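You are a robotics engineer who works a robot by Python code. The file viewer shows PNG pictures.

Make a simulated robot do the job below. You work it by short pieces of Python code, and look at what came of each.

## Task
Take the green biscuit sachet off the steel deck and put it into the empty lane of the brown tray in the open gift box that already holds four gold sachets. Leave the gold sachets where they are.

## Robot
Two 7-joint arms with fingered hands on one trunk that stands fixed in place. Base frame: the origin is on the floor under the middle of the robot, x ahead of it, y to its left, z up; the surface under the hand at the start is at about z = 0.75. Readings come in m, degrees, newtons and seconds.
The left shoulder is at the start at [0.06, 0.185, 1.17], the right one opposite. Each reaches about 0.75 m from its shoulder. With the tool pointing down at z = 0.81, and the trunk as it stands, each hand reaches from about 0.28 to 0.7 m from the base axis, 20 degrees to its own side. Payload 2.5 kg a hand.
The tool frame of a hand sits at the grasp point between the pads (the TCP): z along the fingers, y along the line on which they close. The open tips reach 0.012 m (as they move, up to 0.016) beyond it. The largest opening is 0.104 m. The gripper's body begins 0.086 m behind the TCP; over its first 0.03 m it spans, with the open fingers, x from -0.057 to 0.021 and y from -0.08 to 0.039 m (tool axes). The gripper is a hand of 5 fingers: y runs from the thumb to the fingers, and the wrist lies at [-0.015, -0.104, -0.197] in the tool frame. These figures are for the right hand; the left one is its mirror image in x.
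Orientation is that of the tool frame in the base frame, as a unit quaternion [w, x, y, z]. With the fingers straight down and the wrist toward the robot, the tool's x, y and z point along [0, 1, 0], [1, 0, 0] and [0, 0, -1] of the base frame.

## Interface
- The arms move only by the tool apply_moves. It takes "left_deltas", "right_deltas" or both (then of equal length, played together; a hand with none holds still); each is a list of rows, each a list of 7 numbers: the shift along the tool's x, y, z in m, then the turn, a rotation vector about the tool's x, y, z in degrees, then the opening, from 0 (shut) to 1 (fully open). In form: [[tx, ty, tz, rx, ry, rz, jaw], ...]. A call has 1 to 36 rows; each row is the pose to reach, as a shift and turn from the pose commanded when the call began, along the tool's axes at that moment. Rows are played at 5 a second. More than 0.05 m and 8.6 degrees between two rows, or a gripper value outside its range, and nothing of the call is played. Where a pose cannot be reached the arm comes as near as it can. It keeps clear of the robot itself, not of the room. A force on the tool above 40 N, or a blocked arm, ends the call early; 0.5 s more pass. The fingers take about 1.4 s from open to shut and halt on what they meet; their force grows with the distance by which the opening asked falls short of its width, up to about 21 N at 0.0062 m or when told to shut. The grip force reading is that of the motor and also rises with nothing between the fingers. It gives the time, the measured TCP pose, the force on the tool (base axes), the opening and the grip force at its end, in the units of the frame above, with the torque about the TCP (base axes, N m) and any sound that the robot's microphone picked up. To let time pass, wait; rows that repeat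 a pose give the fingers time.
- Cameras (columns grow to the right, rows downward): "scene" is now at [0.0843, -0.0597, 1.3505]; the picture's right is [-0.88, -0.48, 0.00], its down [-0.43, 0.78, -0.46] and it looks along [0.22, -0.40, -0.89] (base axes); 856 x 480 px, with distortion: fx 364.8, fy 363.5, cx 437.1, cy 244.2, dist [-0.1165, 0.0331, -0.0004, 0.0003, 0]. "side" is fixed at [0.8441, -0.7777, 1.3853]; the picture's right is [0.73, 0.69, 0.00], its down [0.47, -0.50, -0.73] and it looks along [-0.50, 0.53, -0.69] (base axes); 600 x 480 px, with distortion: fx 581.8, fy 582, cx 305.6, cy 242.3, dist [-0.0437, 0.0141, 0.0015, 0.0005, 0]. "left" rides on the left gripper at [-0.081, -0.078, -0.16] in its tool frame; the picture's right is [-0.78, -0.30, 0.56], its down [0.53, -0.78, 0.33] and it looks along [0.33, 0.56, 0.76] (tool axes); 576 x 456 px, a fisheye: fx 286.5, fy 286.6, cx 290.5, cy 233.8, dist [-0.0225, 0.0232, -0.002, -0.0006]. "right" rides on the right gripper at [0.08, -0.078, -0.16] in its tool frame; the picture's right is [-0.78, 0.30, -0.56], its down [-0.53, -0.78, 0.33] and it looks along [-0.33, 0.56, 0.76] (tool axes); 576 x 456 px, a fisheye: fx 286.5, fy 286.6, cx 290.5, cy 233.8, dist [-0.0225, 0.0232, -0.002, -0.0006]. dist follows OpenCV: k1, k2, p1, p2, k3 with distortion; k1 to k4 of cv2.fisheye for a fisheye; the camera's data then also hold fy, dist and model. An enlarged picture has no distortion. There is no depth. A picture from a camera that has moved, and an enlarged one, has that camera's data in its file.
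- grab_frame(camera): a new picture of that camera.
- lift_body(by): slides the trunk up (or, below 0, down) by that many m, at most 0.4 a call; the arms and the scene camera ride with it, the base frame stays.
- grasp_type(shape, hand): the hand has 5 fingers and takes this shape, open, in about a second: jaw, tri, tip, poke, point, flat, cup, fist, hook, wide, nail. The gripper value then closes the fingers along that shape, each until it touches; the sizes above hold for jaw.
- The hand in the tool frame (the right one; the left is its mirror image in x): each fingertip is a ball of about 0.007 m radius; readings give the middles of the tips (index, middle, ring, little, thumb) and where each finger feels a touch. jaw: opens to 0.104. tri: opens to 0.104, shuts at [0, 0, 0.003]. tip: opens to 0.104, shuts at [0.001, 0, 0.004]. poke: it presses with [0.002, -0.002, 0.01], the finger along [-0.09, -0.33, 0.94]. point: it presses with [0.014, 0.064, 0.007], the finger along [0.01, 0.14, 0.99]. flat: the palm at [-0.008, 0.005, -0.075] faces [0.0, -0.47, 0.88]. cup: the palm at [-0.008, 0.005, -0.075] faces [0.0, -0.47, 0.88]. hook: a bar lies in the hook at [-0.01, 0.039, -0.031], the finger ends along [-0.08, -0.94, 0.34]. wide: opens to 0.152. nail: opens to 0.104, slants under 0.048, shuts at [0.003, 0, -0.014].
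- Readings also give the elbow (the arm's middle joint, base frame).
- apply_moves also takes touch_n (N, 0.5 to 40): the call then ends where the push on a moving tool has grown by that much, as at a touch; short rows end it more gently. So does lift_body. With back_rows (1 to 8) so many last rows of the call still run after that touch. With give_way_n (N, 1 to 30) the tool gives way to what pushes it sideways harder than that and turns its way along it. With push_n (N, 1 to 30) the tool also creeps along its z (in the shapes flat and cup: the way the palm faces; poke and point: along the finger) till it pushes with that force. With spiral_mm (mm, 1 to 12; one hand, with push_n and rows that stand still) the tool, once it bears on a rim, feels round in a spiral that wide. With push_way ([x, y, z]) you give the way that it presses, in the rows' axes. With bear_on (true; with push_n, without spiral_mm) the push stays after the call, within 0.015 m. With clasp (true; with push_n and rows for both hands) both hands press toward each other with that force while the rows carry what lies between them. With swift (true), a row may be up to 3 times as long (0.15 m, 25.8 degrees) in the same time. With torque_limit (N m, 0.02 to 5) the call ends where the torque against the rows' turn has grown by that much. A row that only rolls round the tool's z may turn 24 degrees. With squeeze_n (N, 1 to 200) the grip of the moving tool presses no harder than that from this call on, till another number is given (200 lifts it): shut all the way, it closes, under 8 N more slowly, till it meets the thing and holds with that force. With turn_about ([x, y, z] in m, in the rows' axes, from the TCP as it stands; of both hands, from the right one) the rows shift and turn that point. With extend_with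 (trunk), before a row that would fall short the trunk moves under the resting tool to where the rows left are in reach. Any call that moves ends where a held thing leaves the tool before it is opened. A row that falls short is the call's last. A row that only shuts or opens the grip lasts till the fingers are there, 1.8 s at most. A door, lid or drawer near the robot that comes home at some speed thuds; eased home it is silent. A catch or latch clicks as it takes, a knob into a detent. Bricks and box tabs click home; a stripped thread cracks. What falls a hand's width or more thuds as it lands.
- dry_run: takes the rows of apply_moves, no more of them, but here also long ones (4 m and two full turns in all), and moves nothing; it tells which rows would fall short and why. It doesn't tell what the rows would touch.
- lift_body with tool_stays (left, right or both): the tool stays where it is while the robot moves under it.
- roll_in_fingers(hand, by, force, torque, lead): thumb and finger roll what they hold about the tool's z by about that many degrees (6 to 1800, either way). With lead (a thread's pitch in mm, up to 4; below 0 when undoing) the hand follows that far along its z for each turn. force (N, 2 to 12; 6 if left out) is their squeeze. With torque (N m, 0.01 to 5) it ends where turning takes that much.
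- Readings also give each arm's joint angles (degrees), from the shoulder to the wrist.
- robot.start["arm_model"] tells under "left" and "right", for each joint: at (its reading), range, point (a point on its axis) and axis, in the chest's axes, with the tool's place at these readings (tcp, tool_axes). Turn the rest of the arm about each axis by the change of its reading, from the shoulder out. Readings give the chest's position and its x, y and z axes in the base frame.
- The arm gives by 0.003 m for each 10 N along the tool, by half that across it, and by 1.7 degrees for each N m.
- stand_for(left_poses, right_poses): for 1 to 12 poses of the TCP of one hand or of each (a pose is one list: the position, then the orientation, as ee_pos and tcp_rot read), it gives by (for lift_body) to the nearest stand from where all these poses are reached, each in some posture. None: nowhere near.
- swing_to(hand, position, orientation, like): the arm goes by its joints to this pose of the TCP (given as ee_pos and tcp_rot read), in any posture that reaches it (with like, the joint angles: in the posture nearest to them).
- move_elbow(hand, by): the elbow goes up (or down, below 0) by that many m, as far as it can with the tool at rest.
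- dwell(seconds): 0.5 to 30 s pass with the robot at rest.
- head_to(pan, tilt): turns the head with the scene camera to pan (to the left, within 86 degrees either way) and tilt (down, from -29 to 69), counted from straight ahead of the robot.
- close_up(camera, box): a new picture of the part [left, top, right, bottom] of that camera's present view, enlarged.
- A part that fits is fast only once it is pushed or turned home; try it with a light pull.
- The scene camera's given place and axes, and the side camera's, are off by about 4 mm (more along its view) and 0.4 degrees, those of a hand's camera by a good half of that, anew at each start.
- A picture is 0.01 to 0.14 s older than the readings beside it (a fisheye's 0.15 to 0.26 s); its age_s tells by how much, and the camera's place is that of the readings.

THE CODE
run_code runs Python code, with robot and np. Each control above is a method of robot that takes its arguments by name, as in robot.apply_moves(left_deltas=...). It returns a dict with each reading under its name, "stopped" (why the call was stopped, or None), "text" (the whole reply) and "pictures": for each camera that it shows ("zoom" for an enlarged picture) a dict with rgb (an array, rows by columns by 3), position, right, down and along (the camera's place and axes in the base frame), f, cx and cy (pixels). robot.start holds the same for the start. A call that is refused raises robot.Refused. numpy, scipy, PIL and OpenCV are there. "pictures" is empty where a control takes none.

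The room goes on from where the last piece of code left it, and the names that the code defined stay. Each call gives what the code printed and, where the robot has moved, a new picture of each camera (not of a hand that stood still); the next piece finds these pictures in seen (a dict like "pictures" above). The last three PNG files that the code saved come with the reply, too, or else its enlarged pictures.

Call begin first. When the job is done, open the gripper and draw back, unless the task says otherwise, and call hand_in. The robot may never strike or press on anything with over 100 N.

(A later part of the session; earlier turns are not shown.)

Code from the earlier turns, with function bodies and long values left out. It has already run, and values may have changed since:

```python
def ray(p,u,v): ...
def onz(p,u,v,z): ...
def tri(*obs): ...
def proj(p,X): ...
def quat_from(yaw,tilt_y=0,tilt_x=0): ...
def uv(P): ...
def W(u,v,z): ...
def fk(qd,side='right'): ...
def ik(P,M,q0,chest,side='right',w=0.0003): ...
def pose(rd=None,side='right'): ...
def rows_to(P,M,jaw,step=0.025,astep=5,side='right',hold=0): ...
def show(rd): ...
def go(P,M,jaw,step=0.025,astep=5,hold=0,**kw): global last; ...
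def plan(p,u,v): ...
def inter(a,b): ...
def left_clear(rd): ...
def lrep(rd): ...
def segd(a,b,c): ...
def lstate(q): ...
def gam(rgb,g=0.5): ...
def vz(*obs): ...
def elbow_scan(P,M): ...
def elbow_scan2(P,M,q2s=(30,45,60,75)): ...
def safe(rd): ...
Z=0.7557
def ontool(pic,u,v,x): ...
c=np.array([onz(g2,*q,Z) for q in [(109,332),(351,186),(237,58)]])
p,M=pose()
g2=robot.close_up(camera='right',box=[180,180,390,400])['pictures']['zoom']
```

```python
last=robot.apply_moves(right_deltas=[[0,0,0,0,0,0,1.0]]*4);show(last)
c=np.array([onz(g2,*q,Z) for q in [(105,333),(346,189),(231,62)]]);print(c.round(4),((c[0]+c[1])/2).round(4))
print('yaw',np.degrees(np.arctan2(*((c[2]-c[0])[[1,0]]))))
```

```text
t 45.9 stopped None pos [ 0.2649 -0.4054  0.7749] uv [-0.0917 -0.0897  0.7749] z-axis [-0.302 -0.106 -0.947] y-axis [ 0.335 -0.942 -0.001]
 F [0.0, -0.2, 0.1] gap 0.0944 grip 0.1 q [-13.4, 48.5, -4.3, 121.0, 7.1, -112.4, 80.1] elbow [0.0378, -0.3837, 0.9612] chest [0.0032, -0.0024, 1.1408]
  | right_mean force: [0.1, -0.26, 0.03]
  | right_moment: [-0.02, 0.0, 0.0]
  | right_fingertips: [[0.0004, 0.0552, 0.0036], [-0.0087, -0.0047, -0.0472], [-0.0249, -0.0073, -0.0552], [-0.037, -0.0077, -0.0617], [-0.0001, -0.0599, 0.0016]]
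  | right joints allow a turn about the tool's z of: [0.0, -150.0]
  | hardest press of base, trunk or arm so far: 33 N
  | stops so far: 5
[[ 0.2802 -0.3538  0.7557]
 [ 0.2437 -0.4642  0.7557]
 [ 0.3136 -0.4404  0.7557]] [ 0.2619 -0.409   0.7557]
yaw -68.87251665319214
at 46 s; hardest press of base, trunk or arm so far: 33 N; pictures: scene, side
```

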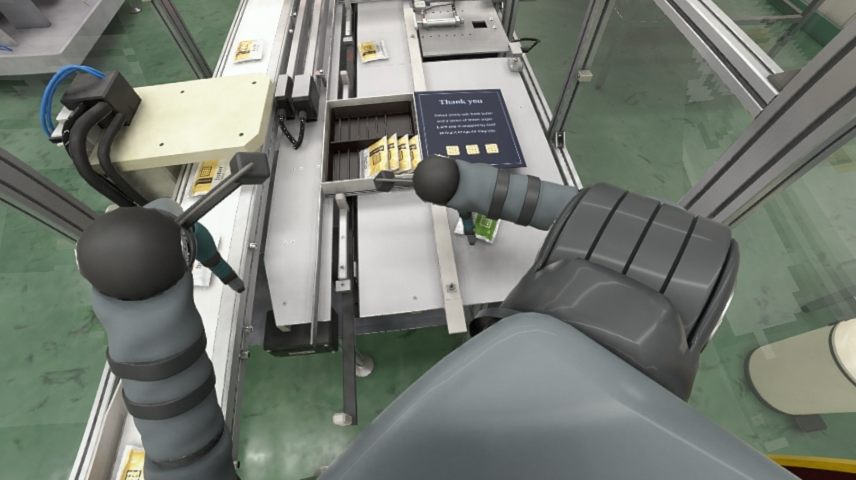

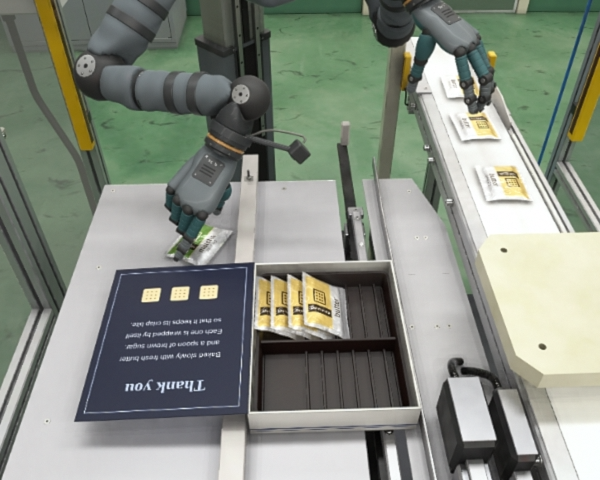

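```python
last=robot.apply_moves(right_deltas=[[0,0,0,0,0,0,1.0]]*2,squeeze_n=200);show(last)
if last['right_finger_gap']<0.102:
    last=robot.grasp_type(shape='tip',hand='right');show(last)
```

```text
t 48.4 stopped None pos [ 0.2649 -0.4054  0.7749] uv [-0.0917 -0.0897  0.7749] z-axis [-0.302 -0.106 -0.947] y-axis [ 0.335 -0.942 -0.001]
 F [0.0, 0.4, -0.5] gap 0.0944 grip 0.1 q [-13.4, 48.5, -4.3, 121.0, 7.1, -112.4, 80.1] elbow [0.0378, -0.3837, 0.9612] chest [0.0032, -0.0024, 1.1408]
  | right_mean force: [0.4, 0.17, -0.16]
  | right_moment: [0.03, 0.02, 0.01]
  | right_fingertips: [[0.0004, 0.0552, 0.0036], [-0.0087, -0.0047, -0.0472], [-0.0249, -0.0073, -0.0552], [-0.037, -0.0077, -0.0617], [-0.0001, -0.0599, 0.0016]]
  | right joints allow a turn about the tool's z of: [0.0, -150.0]
  | hardest press of base, trunk or arm so far: 33 N
  | stops so far: 5
t 49.3 stopped None pos [ 0.2649 -0.4054  0.7749] uv [-0.0917 -0.0897  0.7749] z-axis [-0.302 -0.106 -0.947] y-axis [ 0.335 -0.942 -0.001]
 F [0.4, -0.5, -0.1] gap 0.0945 grip 0.0 q [-13.4, 48.5, -4.3, 121.0, 7.1, -112.4, 80.1] elbow [0.0378, -0.3837, 0.9612] chest [0.0032, -0.0024, 1.1408]
  | right_moment: [0.02, -0.02, 0.01]
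  | right_fingertips: [[0.0004, 0.0552, 0.0036], [-0.0087, -0.0047, -0.0472], [-0.0249, -0.0073, -0.0552], [-0.037, -0.0077, -0.0617], [-0.0001, -0.0599, 0.0016]]
  | hardest press of base, trunk or arm so far: 33 N
  | stops so far: 5
at 49 s; hardest press of base, trunk or arm so far: 33 N; pictures: scene, side
```

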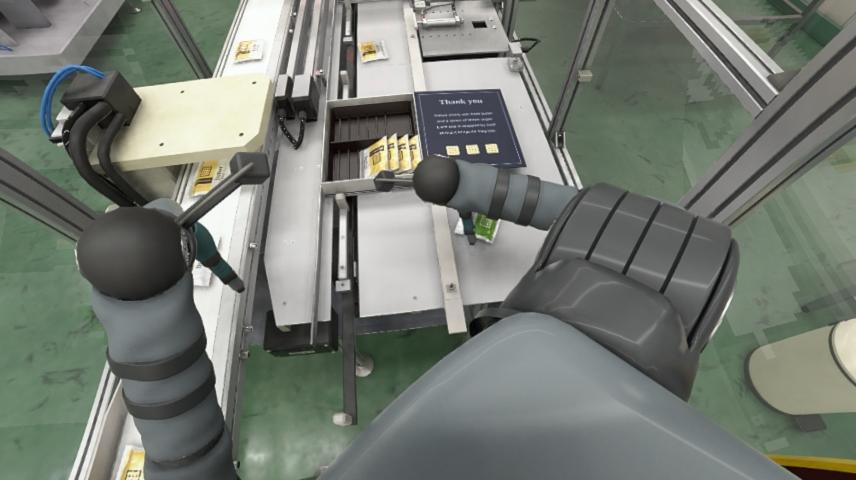

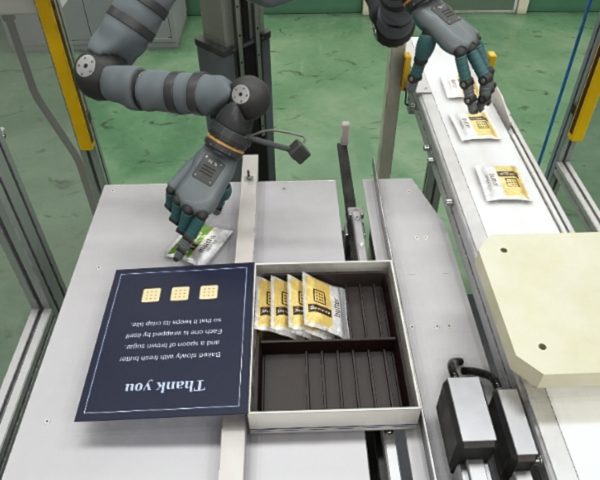

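```python
safe(go([0.263,-0.408,0.795],quat_from(-70,-12)[1],1.0,0.006,2))
last=robot.grasp_type(shape='jaw',hand='right');print(last['right_finger_gap'],last['right_fingertips'])
last=robot.grasp_type(shape='tip',hand='right');print(last['right_finger_gap'],last['right_fingertips'])
last=robot.apply_moves(right_deltas=[[0,0,0,0,0,0,1.0]]*2);show(last)
g2=robot.close_up(camera='right',box=[170,180,380,400])['pictures']['zoom']
```

```text
t 52.4 stopped None pos [ 0.2627 -0.4094  0.7947] uv [-0.0961 -0.0885  0.7947] z-axis [-0.198 -0.071 -0.978] y-axis [ 0.343 -0.939 -0.001]
 F [-0.6, -0.8, 0.5] gap 0.0955 grip 0.1 q [-22.4, 49.4, 6.4, 127.9, 10.0, -108.3, 81.3] elbow [0.012, -0.3899, 0.9693] chest [0.0029, -0.0025, 1.1408]
  | right_moment: [-0.02, 0.0, -0.04]
  | right_fingertips: [[-0.0004, 0.0558, 0.0024], [-0.0087, -0.0047, -0.0472], [-0.0249, -0.0073, -0.0552], [-0.037, -0.0077, -0.0617], [-0.0001, -0.0599, 0.0016]]
  | right joints allow a turn about the tool's z of: [10.0, -180.0]
  | hardest press of base, trunk or arm so far: 33 N
  | stops so far: 5
  left q [35.1, -9.4, -40.6, 111.0, -11.1, -108.7, 36.0] clear 0.074 right elbow x+y -0.378 
0.0947 [[0.0057, 0.0567, 0.003], [-0.0115, 0.0557, 0.004], [-0.0268, 0.0533, 0.0023], [-0.0443, 0.0476, -0.0138], [-0.0001, -0.0599, 0.0016]]
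0.0984 [[0.0016, 0.0579, 0.0025], [-0.0091, -0.0026, -0.0451], [-0.0261, -0.0071, -0.0534], [-0.0371, -0.0088, -0.0568], [-0.0001, -0.0599, 0.0016]]
t 54.8 stopped None pos [ 0.2631 -0.4095  0.7947] uv [-0.0959 -0.0881  0.7947] z-axis [-0.198 -0.071 -0.978] y-axis [ 0.343 -0.939 -0.001]
 F [-0.3, 0.4, 1.0] gap 0.0984 grip 0.0 q [-22.3, 49.4, 6.3, 127.9, 9.8, -108.3, 81.3] elbow [0.012, -0.3899, 0.9693] chest [0.003, -0.0025, 1.1408]
  | right_mean force: [0.01, 0.64, 0.02]
  | right_moment: [-0.01, 0.02, -0.02]
  | right_fingertips: [[0.0016, 0.0579, 0.0025], [-0.0088, -0.0035, -0.0473], [-0.025, -0.0073, -0.0552], [-0.0375, -0.0084, -0.0608], [-0.0001, -0.0599, 0.0016]]
  | right joints allow a turn about the tool's z of: [10.0, -180.0]
  | hardest press of base, trunk or arm so far: 33 N
  | stops so far: 5
at 55 s; hardest press of base, trunk or arm so far: 33 N; pictures: scene, right, side, 124_zoom.png
```

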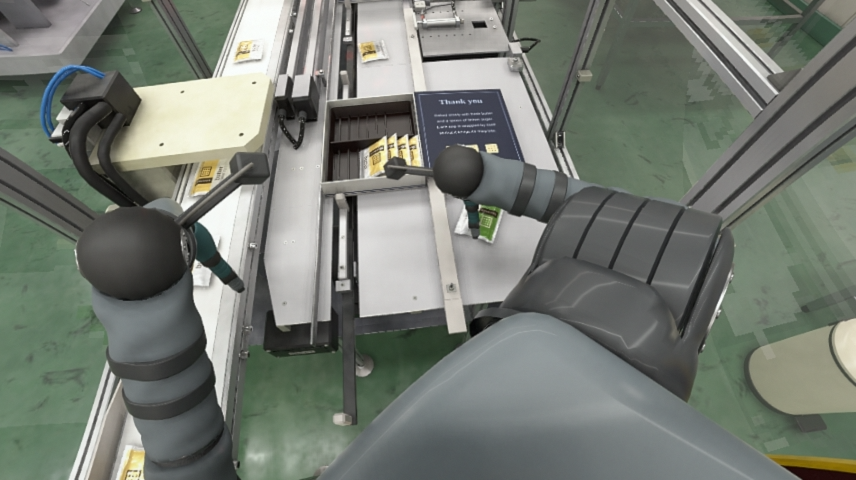

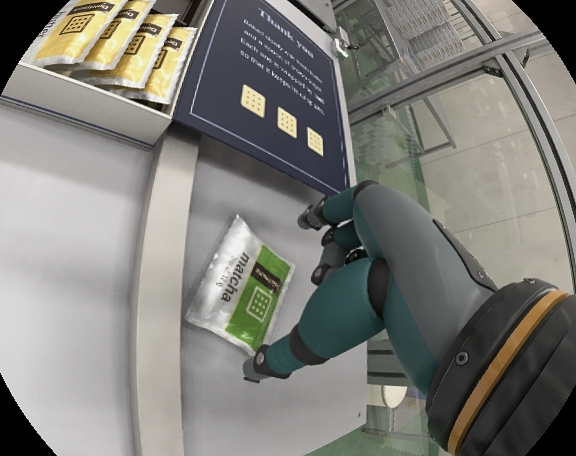

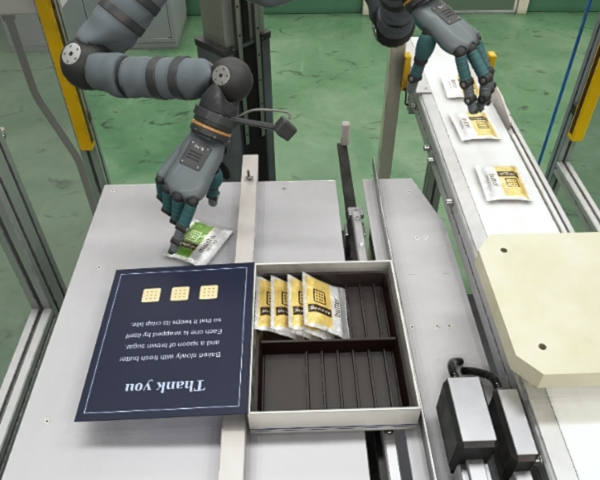

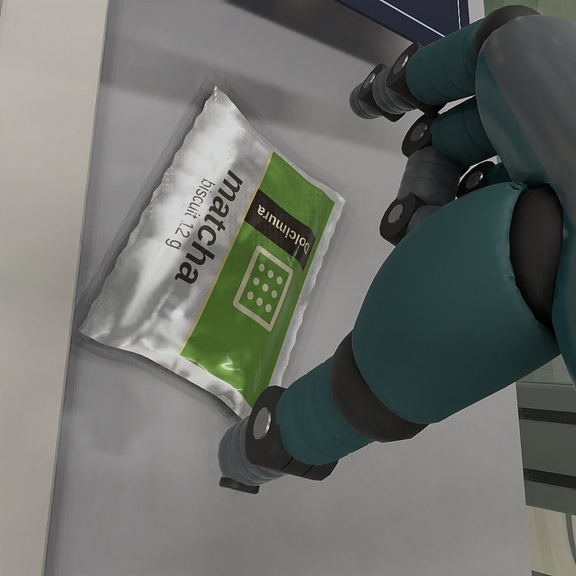

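```python
c=np.array([onz(g2,*q,Z) for q in [(79,331),(345,199),(216,86)]]);print(c.round(4),((c[0]+c[1])/2).round(4))
yaw=np.degrees(np.arctan2(*((c[2]-c[0])[[1,0]])));print(yaw)
Mg=quat_from(-69.3,-19)[1];G=np.array([0.2628,-0.4095,0])
def touches(rd):
    p,M=pose(rd);tips=np.array(rd['right_fingertips'])
    print(' tips base',(p+M@tips[0]).round(4),(p+M@tips[4]).round(4))
    t=rd.get('right_touch');print(' touch',t)
    if t is not None:
        for i,x in enumerate(t):
            try: x=np.array(x,float);assert x.shape==(3,);print('  finger',i,(p+M@x).round(4),'off tip',(M@(x-tips[i])).round(4),(x-tips[i]).round(4))
            except Exception: pass
ok=safe(go(G+[0,0,0.772],Mg,1.0,0.006,2,hold=2))
if ok: ok=safe(go(G+[0,0,0.7622],Mg,1.0,0.002,2,hold=2,touch_n=2))
touches(last)
if ok:
    last=robot.apply_moves(right_deltas=[[0,0,0,0,0,0,j] for j in (0.95,0.9,0.85,0.8,0.8,0.8)],squeeze_n=2);show(last);touches(last)
g2=robot.close_up(camera='right',box=[180,180,390,400])['pictures']['zoom']
```

```text
[[ 0.2829 -0.3525  0.7557]
 [ 0.2441 -0.4641  0.7557]
 [ 0.3137 -0.4398  0.7557]] [ 0.2635 -0.4083  0.7557]
-70.59477656861822
t 56.2 stopped None pos [ 0.2615 -0.4085  0.7713] uv [-0.0963 -0.0899  0.7713] z-axis [-0.302 -0.115 -0.946] y-axis [ 0.351 -0.936  0.002]
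 F [0.8, 0.1, -0.4] gap 0.0984 grip 0.0 q [-15.4, 48.6, -3.6, 121.4, 6.5, -110.8, 79.7] elbow [0.0337, -0.3865, 0.9616] chest [0.0031, -0.0024, 1.1408]
  | right_mean force: [0.0, -0.31, 0.33]
  | right_moment: [-0.02, 0.0, -0.04]
  | right_fingertips: [[0.0016, 0.0579, 0.0025], [-0.0088, -0.0035, -0.0473], [-0.025, -0.0073, -0.0552], [-0.036, -0.0084, -0.062], [-0.0001, -0.0599, 0.0016]]
  | right joints allow a turn about the tool's z of: [10.0, -150.0]
  | hardest press of base, trunk or arm so far: 33 N
  | stops so far: 5
  left q [35.1, -9.4, -40.6, 111.0, -11.1, -108.7, 36.0] clear 0.0739 right elbow x+y -0.353 
t 57.7 stopped None pos [ 0.2646 -0.409   0.7632] uv [-0.0945 -0.0874  0.7632] z-axis [-0.304 -0.115 -0.946] y-axis [ 0.352 -0.936  0.001]
 F [-0.3, 0.8, 0.4] gap 0.0984 grip 0.1 q [-14.8, 48.0, -4.7, 119.4, 5.6, -109.2, 79.8] elbow [0.0324, -0.384, 0.9601] chest [0.0031, -0.0024, 1.1408]
  | right_mean force: [0.0, 0.73, -0.15]
  | right_moment: [-0.02, 0.0, -0.05]
  | right_fingertips: [[0.0016, 0.0579, 0.0025], [-0.0088, -0.0035, -0.0473], [-0.025, -0.0073, -0.0552], [-0.036, -0.0084, -0.062], [-0.0001, -0.0599, 0.0016]]
  | right joints allow a turn about the tool's z of: [10.0, -140.0]
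  | hardest press of base, trunk or arm so far: 33 N
  | stops so far: 5
  left q [35.1, -9.4, -40.6, 111.0, -11.1, -108.7, 36.0] clear 0.0739 right elbow x+y -0.352 
 tips base [ 0.2856 -0.463   0.7604] [ 0.243  -0.3531  0.7616]
 touch None
t 59.4 stopped None pos [ 0.265  -0.4092  0.7637] uv [-0.0943 -0.087   0.7637] z-axis [-0.302 -0.115 -0.946] y-axis [ 0.351 -0.936  0.002]
 F [-0.3, 1.0, 2.1] gap 0.0886 grip 2.0 q [-14.8, 48.0, -4.6, 119.4, 5.7, -109.3, 79.8] elbow [0.0336, -0.384, 0.9589] chest [0.003, -0.0021, 1.1408]
  | right_mean force: [-0.2, 0.13, 0.62]
  | right_moment: [0.0, -0.01, 0.02]
  | right_fingertips: [[0.0, 0.0477, 0.0047], [-0.0074, -0.0039, -0.051], [-0.0255, -0.0075, -0.0593], [-0.0367, -0.0073, -0.065], [-0.0007, -0.0513, 0.0027]]
  | right_touch: [[0.0009, 0.0451, 0.0096], -, -, -, [0.0008, -0.0479, 0.0083]]
  | right joints allow a turn about the tool's z of: [10.0, -140.0]
  | hardest press of base, trunk or arm so far: 33 N
  | stops so far: 5
 tips base [ 0.2803 -0.4544  0.7593] [ 0.2455 -0.3617  0.7613]
 touch [[0.0009, 0.0451, 0.0096], None, None, None, [0.0008, -0.0479, 0.0083]]
  finger 0 [ 0.2787 -0.4522  0.7544] off tip [-0.0016  0.0022 -0.0049] [ 0.0009 -0.0026  0.0049]
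  finger 4 [ 0.2464 -0.365   0.7555] off tip [ 0.0008 -0.0033 -0.0058] [0.0015 0.0034 0.0056]
at 59 s; hardest press of base, trunk or arm so far: 33 N; pictures: scene, right, side, 129_zoom.png
```

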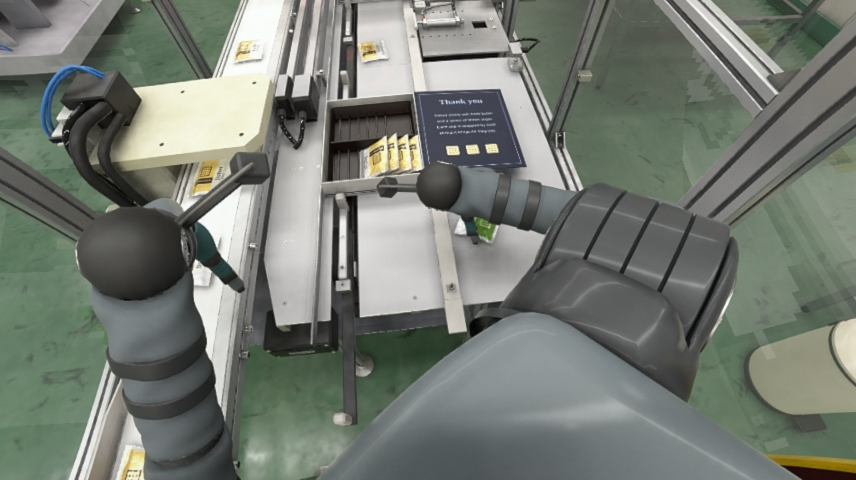

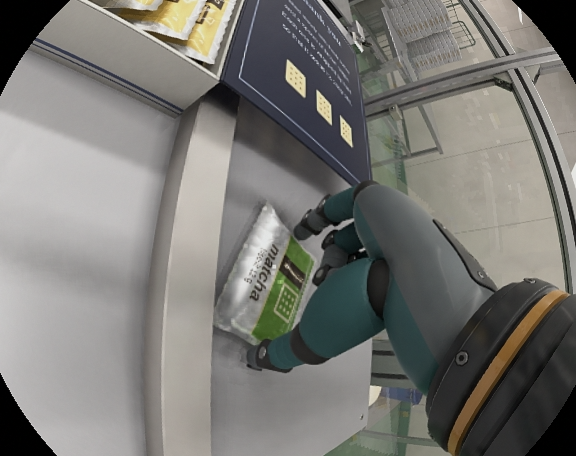

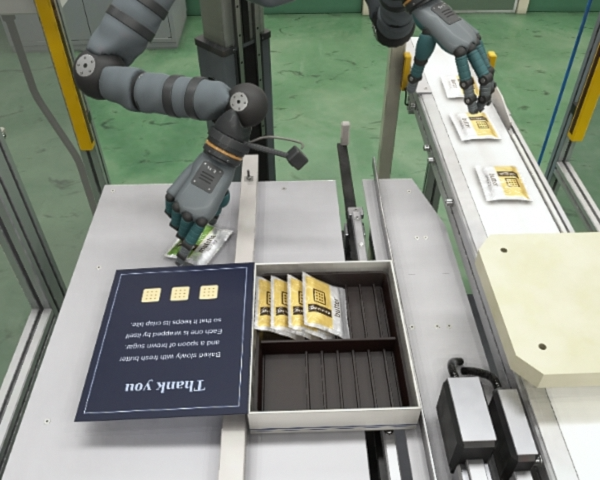

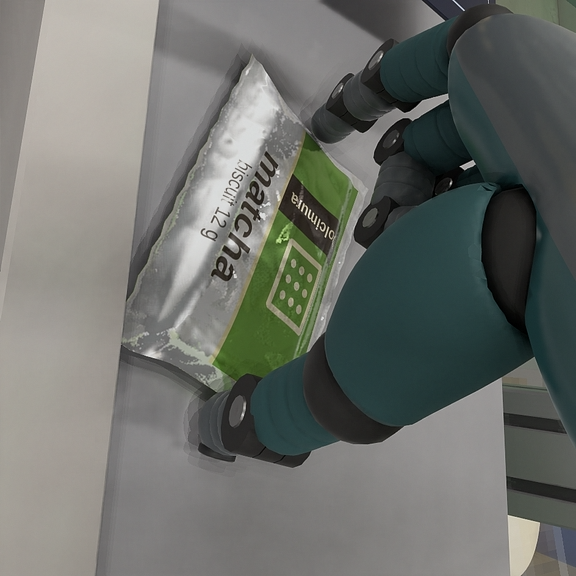

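```python
g3=robot.close_up(camera='side',box=[150,200,250,280])['pictures']['zoom']
g4=robot.close_up(camera='right',box=[200,190,340,370])['pictures']['zoom']
g5=robot.close_up(camera='scene',box=[440,195,520,255])['pictures']['zoom']
print(np.array([onz(g2,*q,Z) for q in [(122,344),(364,183),(251,54)]]).round(4))
```

```text
[[ 0.279  -0.3533  0.7557]
 [ 0.2473 -0.4656  0.7557]
 [ 0.3146 -0.4408  0.7557]]
at 59 s; hardest press of base, trunk or arm so far: 33 N; pictures: 131_zoom.png, 132_zoom.png, 133_zoom.png
```

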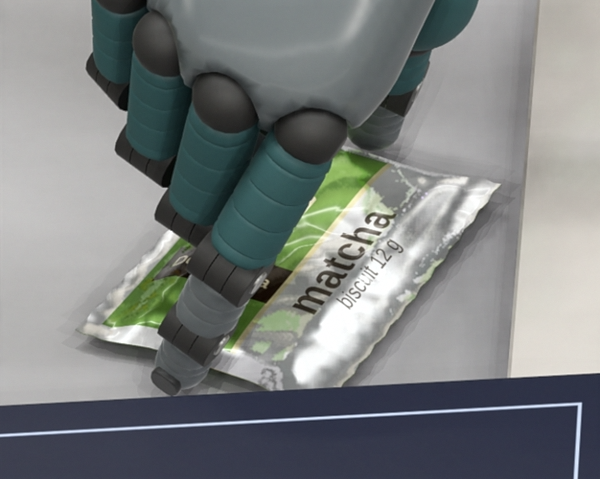

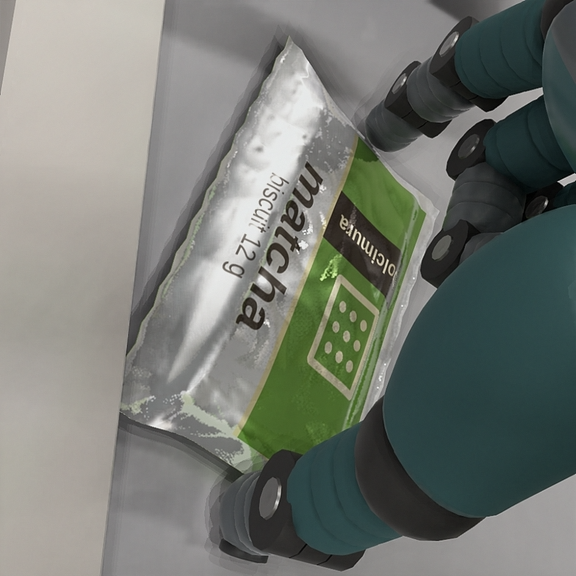

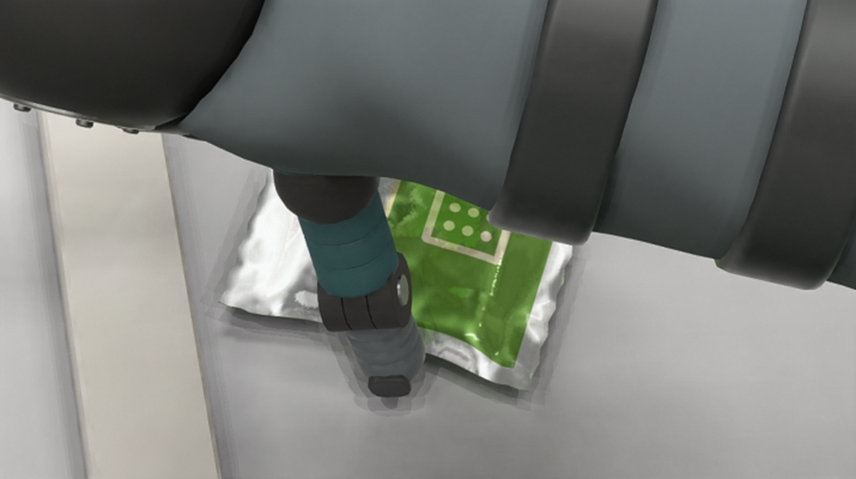

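```python
def brief(rd):
    print('t',rd['t'],rd['stopped'],rd['right_ee_pos'],'F',rd['right_wrist_force'],'gap',rd['right_finger_gap'],'grip',rd['right_grip_force'],'LEAN' if 'leant' in rd['text'] else '');touches(rd)
last=robot.apply_moves(right_deltas=[[0,0,0,0,0,0,1.0]]*3);brief(last)
p,M=pose()
last=robot.apply_moves(right_deltas=rows_to([0.2635,-0.4095,0.756],Mg,1.0,0.0015),touch_n=3);brief(last)
last=robot.apply_moves(right_deltas=[[0,0,0,0,0,0,j] for j in (0.95,0.9,0.85,0.8,0.7,0.7,0.7)],squeeze_n=2);brief(last)
p,M=pose()
last=robot.apply_moves(right_deltas=rows_to(p+[0,0,0.006],M,0.7,0.002));brief(last)
g4=robot.close_up(camera='right',box=[200,190,340,370])['pictures']['zoom']
g3=robot.close_up(camera='side',box=[150,200,250,280])['pictures']['zoom']
```

```text
t 64.9 None [0.2629, -0.4087, 0.7621] F [-0.7, 0.7, -0.3] gap 0.0977 grip 0.0 
 tips base [ 0.2824 -0.4631  0.7595] [ 0.2422 -0.3539  0.7598]
 touch None
t 66.2 None [0.2654, -0.4091, 0.7589] F [-0.6, -0.2, 1.3] gap 0.0978 grip 0.0 
 tips base [ 0.2849 -0.4635  0.7563] [ 0.2436 -0.3531  0.7585]
 touch [[0.0016, 0.0578, 0.0076], None, None, None, [0.0021, -0.0599, 0.0081]]
  finger 0 [ 0.2848 -0.4636  0.7513] off tip [-0.     -0.     -0.0051] [0.0016 0.     0.0048]
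  finger 4 [ 0.2438 -0.3532  0.7505] off tip [ 0.0002 -0.0002 -0.0081] [0.0027 0.0002 0.0076]
t 67.7 None [0.2649, -0.4109, 0.7594] F [0.0, 0.2, 3.4] gap 0.0948 grip 1.9 
 tips base [ 0.2818 -0.4603  0.7564] [ 0.2438 -0.3604  0.7566]
 touch [[0.0006, 0.0504, 0.0077], None, None, None, [0.0009, -0.0547, 0.0083]]
  finger 0 [ 0.2808 -0.4588  0.7521] off tip [-0.0009  0.0016 -0.0043] [ 0.0011 -0.0018  0.0042]
  finger 4 [ 0.244  -0.3604  0.7511] off tip [ 0.0002  0.0001 -0.0056] [0.002  0.     0.0052]
t 68.9 None [0.2626, -0.4112, 0.7653] F [0.0, 0.0, -0.2] gap 0.0955 grip 1.7 
 tips base [ 0.2792 -0.4581  0.7611] [ 0.243  -0.3618  0.7616]
 touch [[0.0017, 0.047, 0.0096], None, None, None, [0.0013, -0.0461, 0.0046]]
  finger 0 [ 0.2777 -0.4557  0.7557] off tip [-0.0015  0.0023 -0.0053] [ 0.0012 -0.0027  0.0052]
  finger 4 [ 0.2462 -0.3681  0.7605] off tip [ 0.0032 -0.0063 -0.0012] [0.0011 0.007  0.0009]
at 69 s; hardest press of base, trunk or arm so far: 33 N; pictures: scene, right, side, 138_zoom.png, 139_zoom.png
```

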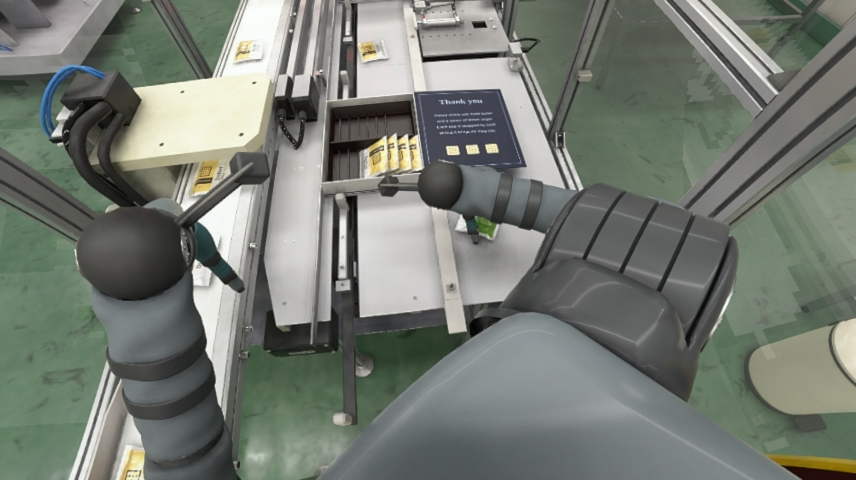

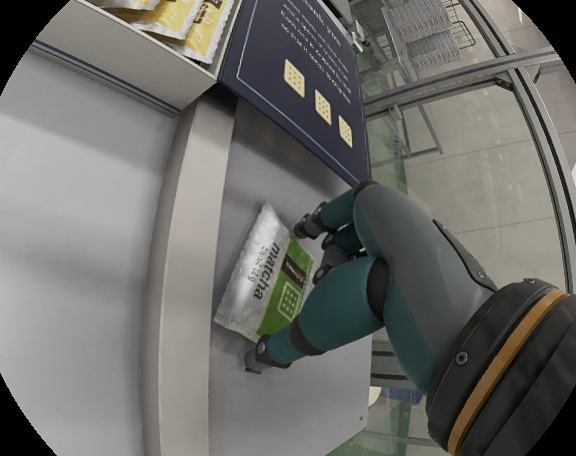

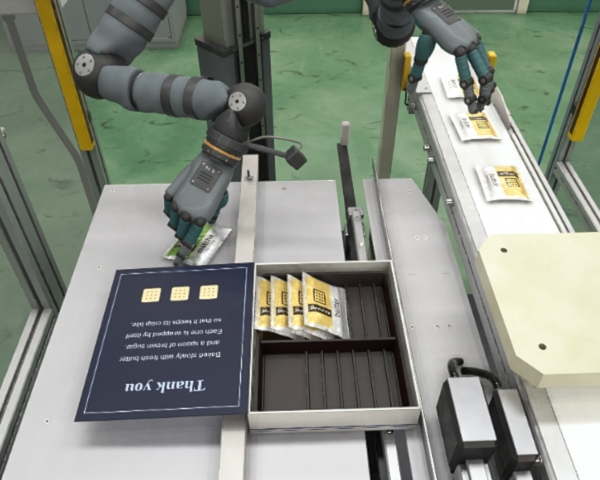

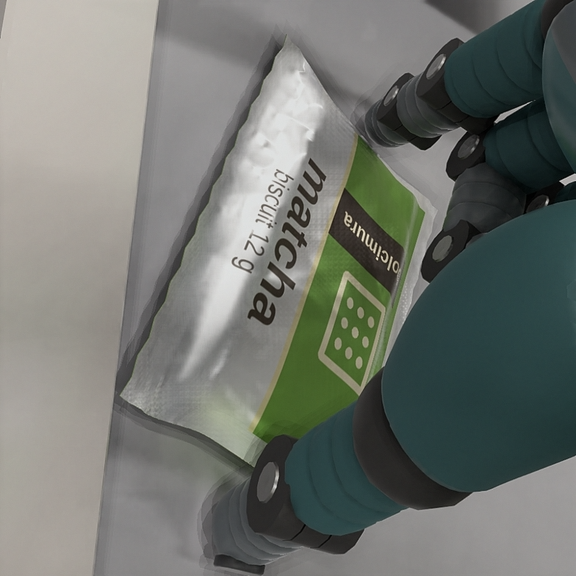

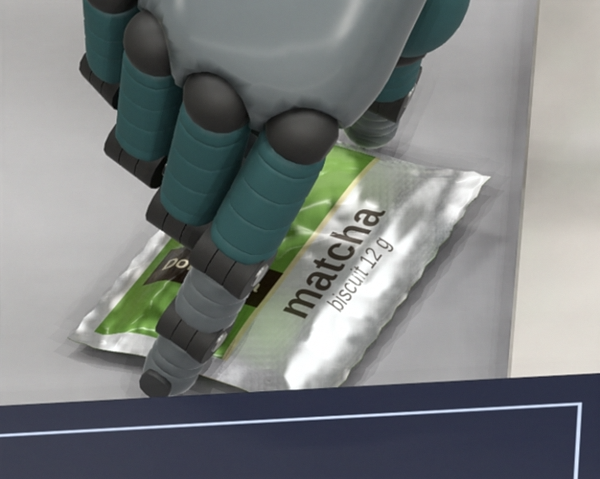

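```python
last=robot.dwell(seconds=1);brief(last)
p,M=pose()
last=robot.apply_moves(right_deltas=rows_to(p+[0,0,-0.003],M,0.7,0.002));brief(last)
last=robot.apply_moves(right_deltas=[[0,0,0,0,0,0,1.0]]*3);brief(last)
last=robot.apply_moves(right_deltas=rows_to([0.2635,-0.4095,0.7585],Mg,1.0,0.0015,hold=1));brief(last)
last=robot.apply_moves(right_deltas=[[0,0,0,0,0,0,j] for j in (0.95,0.9,0.85,0.8,0.7,0.7,0.7)],squeeze_n=5);brief(last)
for i in range(5):
    p,M=pose();d=M.T@np.array([0,0,0.0012])
    last=robot.apply_moves(right_deltas=[list(map(float,np.r_[d,0,0,0,0.7]))]);brief(last)
    if last['stopped']: break
g4=robot.close_up(camera='right',box=[200,190,340,370])['pictures']['zoom']
g3=robot.close_up(camera='side',box=[150,200,250,280])['pictures']['zoom']
```

```text
t 69.9 None [0.2625, -0.4112, 0.7652] F [-0.3, 0.5, 0.0] gap 0.0954 grip 2.0 
 tips base [ 0.2791 -0.4581  0.7609] [ 0.2429 -0.3618  0.7616]
 touch [[0.0024, 0.047, 0.0106], None, None, None, [0.0014, -0.0459, 0.0039]]
  finger 0 [ 0.2779 -0.4556  0.7545] off tip [-0.0012  0.0024 -0.0065] [ 0.0019 -0.0027  0.0062]
  finger 4 [ 0.2464 -0.3682  0.761 ] off tip [ 0.0035 -0.0064 -0.0006] [0.0012 0.0072 0.0002]
t 70.8 None [0.2644, -0.4106, 0.7614] F [0.4, -1.8, 2.9] gap 0.0954 grip 1.4 
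 tips base [ 0.28   -0.4582  0.7564] [ 0.2444 -0.3608  0.7586]
 touch [[0.0008, 0.0468, 0.0081], None, None, None, [0.0007, -0.0458, -0.0003]]
  finger 0 [ 0.2792 -0.4551  0.7536] off tip [-0.0008  0.0031 -0.0028] [ 0.0012 -0.0032  0.0025]
  finger 4 [ 0.2489 -0.3675  0.7613] off tip [ 0.0046 -0.0067  0.0028] [ 0.0009  0.0079 -0.0032]
t 76.3 None [0.2637, -0.411, 0.7604] F [0.2, -0.3, 0.1] gap 0.099 grip 0.0 
 tips base [ 0.284  -0.4652  0.7586] [ 0.2428 -0.3558  0.7583]
 touch None
t 77.2 None [0.2632, -0.4086, 0.7586] F [0.2, 0.0, 0.9] gap 0.099 grip 0.0 
 tips base [ 0.2831 -0.464   0.7574] [ 0.2423 -0.3534  0.7565]
 touch [[0.0011, 0.0594, 0.0077], None, None, None, [0.0022, -0.0587, 0.0078]]
  finger 0 [ 0.2828 -0.4647  0.751 ] off tip [-0.0003 -0.0007 -0.0064] [0.0016 0.0005 0.0062]
  finger 4 [ 0.242  -0.3539  0.7505] off tip [-0.0002 -0.0004 -0.006 ] [0.0016 0.0003 0.0058]
t 79.1 None [0.2643, -0.4084, 0.7586] F [0.1, 0.5, 5.5] gap 0.0908 grip 4.9 
 tips base [ 0.2797 -0.456   0.7561] [ 0.2441 -0.3602  0.7559]
 touch [[0.0009, 0.0506, 0.008], None, None, None, [0.0006, -0.0524, 0.0073]]
  finger 0 [ 0.2805 -0.4564  0.7508] off tip [ 0.0009 -0.0003 -0.0053] [0.0024 0.0006 0.0048]
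  finger 4 [ 0.2441 -0.36    0.7514] off tip [-0.      0.0002 -0.0045] [ 0.0015 -0.0002  0.0042]
t 79.5 None [0.2642, -0.408, 0.7589] F [-0.6, -0.5, 2.5] gap 0.0903 grip 4.9 
 tips base [ 0.2796 -0.4556  0.7564] [ 0.2442 -0.3617  0.756 ]
 touch [[0.0011, 0.0489, 0.0076], None, None, None, [0.0003, -0.0488, 0.0063]]
  finger 0 [ 0.2801 -0.4543  0.7514] off tip [ 0.0006  0.0014 -0.005 ] [ 0.0026 -0.0011  0.0044]
  finger 4 [ 0.2453 -0.363   0.7528] off tip [ 0.0011 -0.0013 -0.0032] [0.0016 0.0016 0.0028]
t 80.1 None [0.2631, -0.4082, 0.7608] F [-0.7, -0.5, -0.6] gap 0.0904 grip 4.8 
 tips base [ 0.2793 -0.4552  0.7564] [ 0.2441 -0.3621  0.7572]
 touch [[0.0, 0.0443, 0.0055], None, None, None, [0.0001, -0.0441, 0.0025]]
  finger 0 [ 0.277  -0.4503  0.7555] off tip [-0.0023  0.0049 -0.0009] [-0.0001 -0.0054  0.001 ]
  finger 4 [ 0.2469 -0.3672  0.7585] off tip [ 0.0027 -0.0051  0.0013] [ 0.0003  0.0057 -0.0015]
t 80.5 None [0.2626, -0.408, 0.7635] F [-0.3, -0.1, -1.0] gap 0.0906 grip 5.2 
 tips base [ 0.2783 -0.4542  0.7588] [ 0.2436 -0.3619  0.7598]
 touch [[-0.0006, 0.0439, 0.0046], None, None, None, [-0.0002, -0.0427, 0.0026]]
  finger 0 [ 0.2762 -0.4498  0.7593] off tip [-0.0022  0.0044  0.0005] [-0.0006 -0.0049 -0.0003]
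  finger 4 [ 0.2466 -0.3684  0.7612] off tip [ 0.0029 -0.0065  0.0013] [ 0.      0.0071 -0.0014]
t 81.2 None [0.263, -0.4076, 0.7648] F [0.1, -0.4, 0.1] gap 0.0887 grip 4.8 
 tips base [ 0.2787 -0.4538  0.7601] [ 0.2442 -0.3621  0.7609]
 touch [[0.0004, 0.0436, 0.0049], None, None, None, [0.0001, -0.0429, 0.0027]]
  finger 0 [ 0.2773 -0.4488  0.76  ] off tip [-0.0015  0.005  -0.0001] [ 0.0004 -0.0052  0.    ]
  finger 4 [ 0.2471 -0.3677  0.7623] off tip [ 0.0029 -0.0056  0.0013] [ 0.0003  0.0063 -0.0015]
t 81.4 None [0.263, -0.4078, 0.7647] F [0.1, 0.0, -0.5] gap 0.0881 grip 4.9 
 tips base [ 0.2787 -0.454   0.76  ] [ 0.2436 -0.3626  0.7624]
 touch [[0.0006, 0.0432, 0.0058], None, None, None, [-0.0012, -0.0429, 0.0014]]
  finger 0 [ 0.277  -0.4487  0.759 ] off tip [-0.0017  0.0053 -0.001 ] [ 0.0006 -0.0056  0.0009]
  finger 4 [ 0.2464 -0.3682  0.7638] off tip [ 0.0027 -0.0056  0.0014] [ 0.0001  0.0062 -0.0015]
at 81 s; hardest press of base, trunk or arm so far: 33 N; pictures: scene, right, side, 151_zoom.png, 152_zoom.png
```

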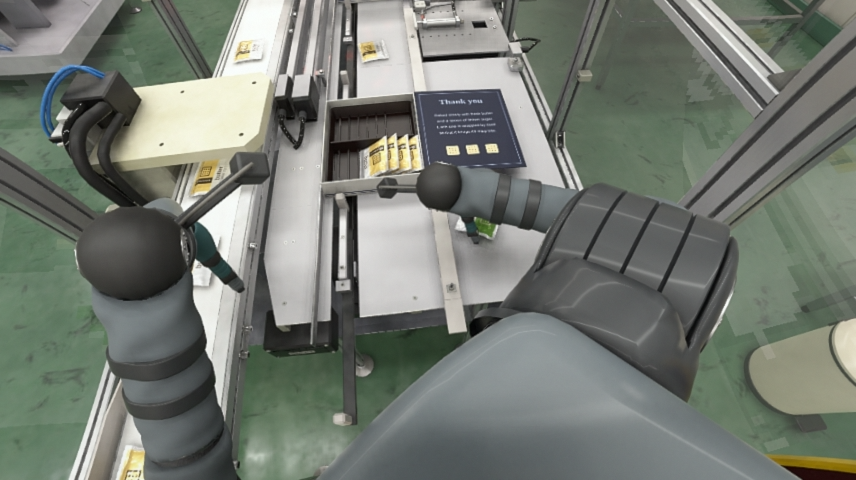

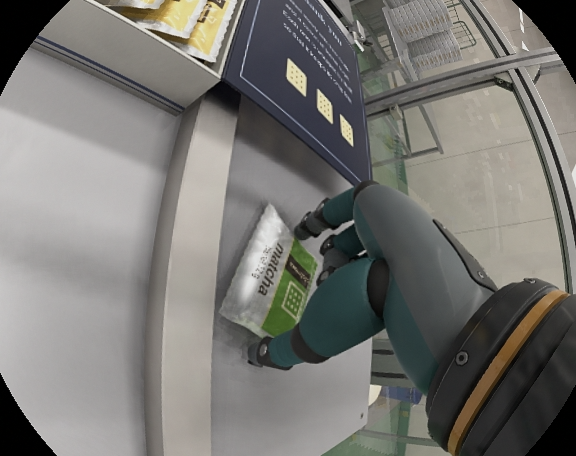

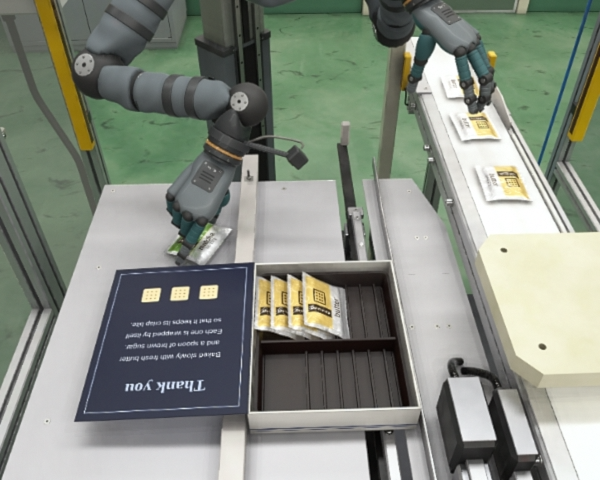

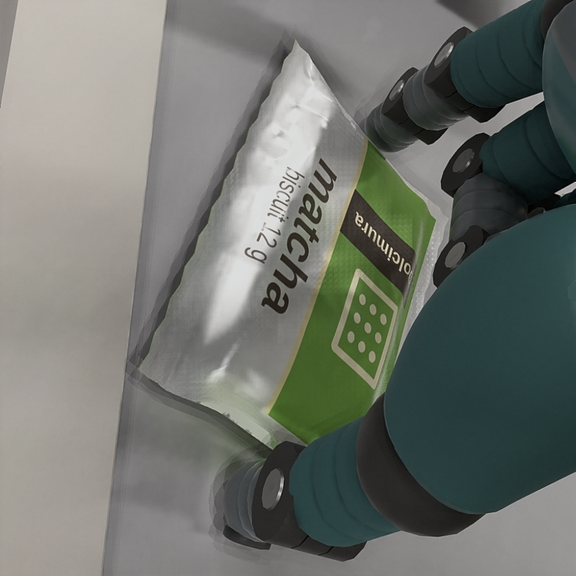

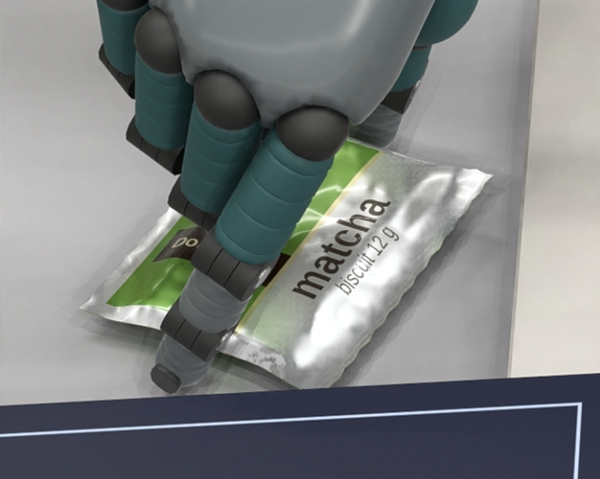

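```python
for i in range(4):
    last=robot.dwell(seconds=1.5);brief(last)
g4=robot.close_up(camera='right',box=[200,190,340,370])['pictures']['zoom']
```

```text
t 82.9 None [0.262, -0.4078, 0.7648] F [-0.1, 0.0, 1.7] gap 0.0861 grip 5.1 
 tips base [ 0.2769 -0.4514  0.7597] [ 0.2443 -0.364   0.7614]
 touch [[0.0019, 0.0435, 0.009], None, None, None, [0.0006, -0.042, -0.0005]]
  finger 0 [ 0.2763 -0.4489  0.7556] off tip [-0.0006  0.0025 -0.004 ] [ 0.0016 -0.0026  0.0037]
  finger 4 [ 0.2479 -0.3682  0.7651] off tip [ 0.0036 -0.0042  0.0037] [ 0.0006  0.0052 -0.0041]
t 84.4 None [0.2621, -0.4076, 0.765] F [-0.4, 0.0, 2.8] gap 0.0807 grip 4.7 
 tips base [ 0.2769 -0.45    0.7615] [ 0.2456 -0.3664  0.7617]
 touch [[0.0009, 0.0419, 0.0077], None, None, None, [-0.0015, -0.0399, -0.0023]]
  finger 0 [ 0.2754 -0.4474  0.7575] off tip [-0.0016  0.0026 -0.004 ] [ 0.0008 -0.003   0.004 ]
  finger 4 [ 0.2474 -0.3705  0.7676] off tip [ 0.0018 -0.0041  0.0059] [-0.0017  0.0045 -0.0057]
t 85.9 None [0.2622, -0.4077, 0.765] F [-0.5, -0.2, 3.1] gap 0.0807 grip 4.7 
 tips base [ 0.2762 -0.4504  0.7599] [ 0.2457 -0.3665  0.7617]
 touch [[0.001, 0.0418, 0.0076], None, None, None, [-0.0008, -0.0402, -0.0021]]
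  finger 0 [ 0.2755 -0.4473  0.7575] off tip [-0.0007  0.0031 -0.0024] [ 0.0012 -0.0031  0.0021]
  finger 4 [ 0.2479 -0.3701  0.7672] off tip [ 0.0023 -0.0036  0.0055] [-0.001   0.0042 -0.0055]
t 87.4 None [0.2622, -0.4077, 0.765] F [0.5, 0.4, 2.5] gap 0.0807 grip 5.2 
 tips base [ 0.2762 -0.4504  0.7599] [ 0.2457 -0.3665  0.7617]
 touch [[0.0011, 0.0419, 0.0087], None, None, None, [-0.001, -0.0402, -0.0025]]
  finger 0 [ 0.2753 -0.4475  0.7565] off tip [-0.0009  0.0029 -0.0035] [ 0.0013 -0.003   0.0032]
  finger 4 [ 0.2479 -0.3701  0.7676] off tip [ 0.0022 -0.0037  0.006 ] [-0.0012  0.0042 -0.0059]
at 87 s; hardest press of base, trunk or arm so far: 33 N; pictures: scene, right, side, 158_zoom.png
```

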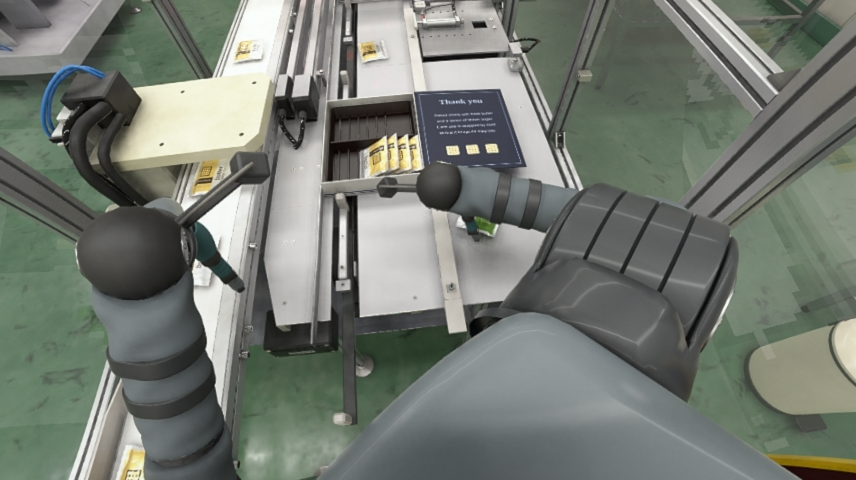

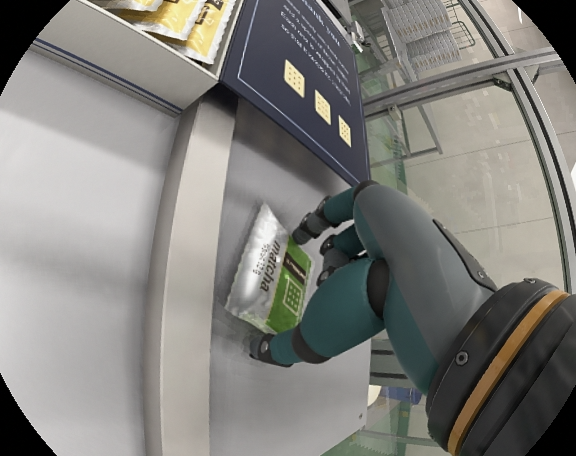

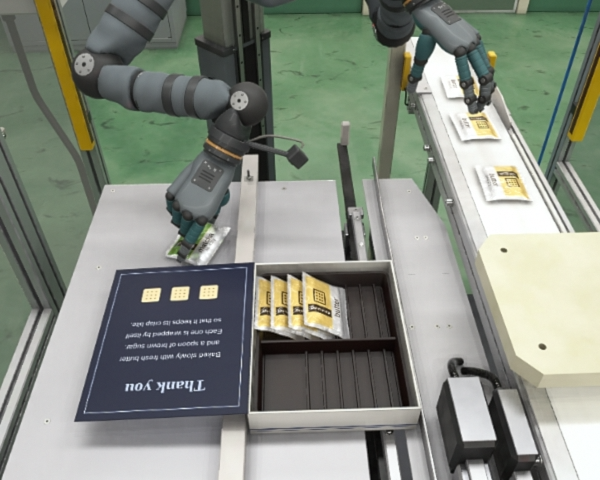

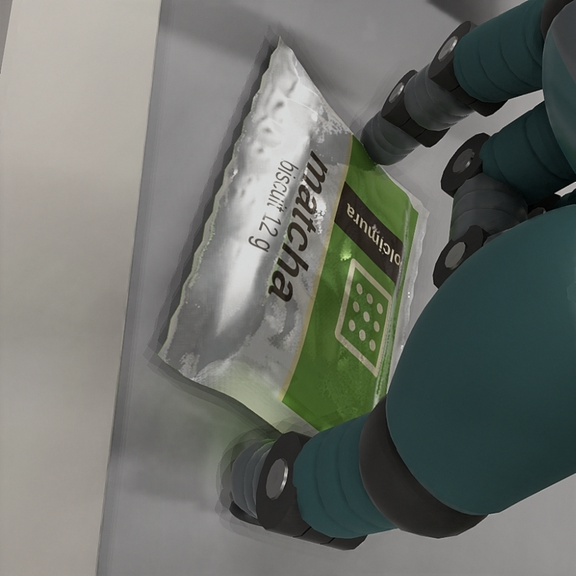

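```python
g3=robot.close_up(camera='side',box=[155,205,240,275])['pictures']['zoom']
g5=robot.close_up(camera='scene',box=[445,200,515,250])['pictures']['zoom']
g6=robot.close_up(camera='right',box=[255,195,335,285])['pictures']['zoom']
```

```text
at 87 s; hardest press of base, trunk or arm so far: 33 N; pictures: 160_zoom.png, 161_zoom.png, 162_zoom.png
```

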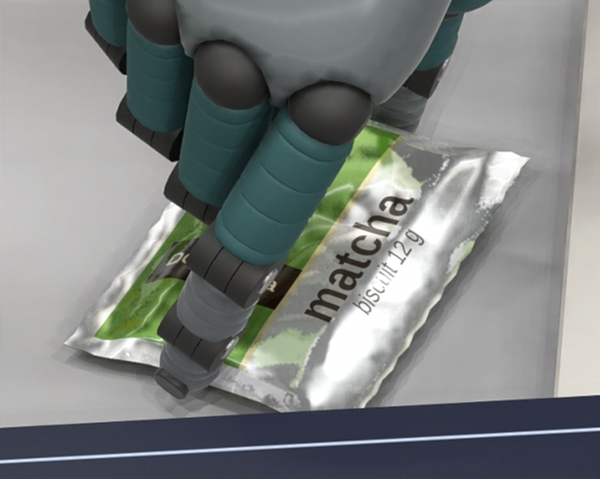

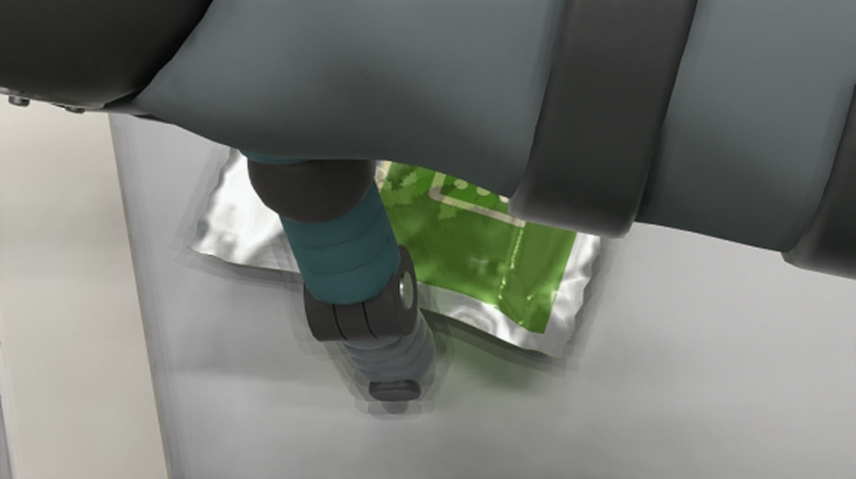

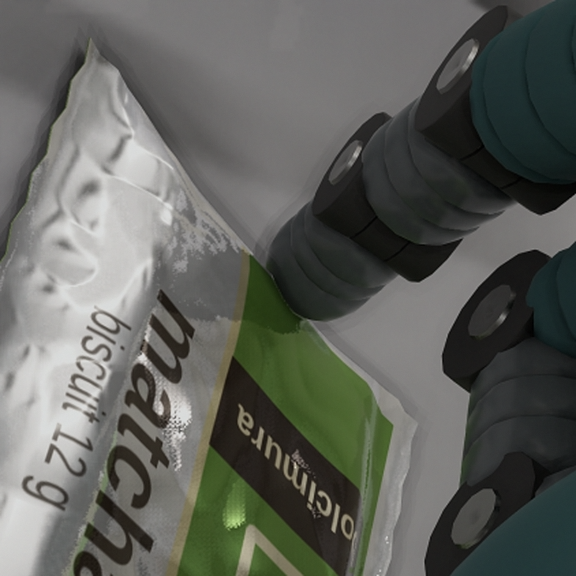

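```python
def alpha(rd):
    p,M=pose(rd);tips=np.array(rd['right_fingertips']);t=rd.get('right_touch');s=''
    if t is not None:
        for i,x in enumerate(t):
            if x is not None:
                x=np.array(x,float);s+=' f%d y%.4f z%.4f dz%+.1f h%.4f'%(i,x[1],x[2],-1000*(x-tips[i])[2],(p+M@x)[2])
    print('t',rd['t'],rd['stopped'] or '','z',rd['right_ee_pos'][2],'Fz',rd['right_wrist_force'][2],'gap',rd['right_finger_gap'],'grip',rd['right_grip_force'],'tipy',tips[0][1],tips[4][1],s,'LEAN' if 'leant' in rd['text'] else '')
def step(dz,jaw,n=1,**kw):
    global last
    p,M=pose();d=M.T@np.array([0,0,dz])
    last=robot.apply_moves(right_deltas=[list(map(float,np.r_[d*(i+1)/n,0,0,0,jaw])) for i in range(n)],**kw);alpha(last);return last
last=robot.apply_moves(right_deltas=[[0,0,0,0,0,0,j] for j in (0.82,0.86,0.9,0.95,1,1,1)]);alpha(last)
g2=robot.close_up(camera='right',box=[180,180,390,400])['pictures']['zoom']
```

```text
t 90.0  z 0.7653 Fz 0.2 gap 0.0952 grip 0.0 tipy 0.0542 -0.0602
at 90 s; hardest press of base, trunk or arm so far: 33 N; pictures: scene, right, side, 164_zoom.png
```

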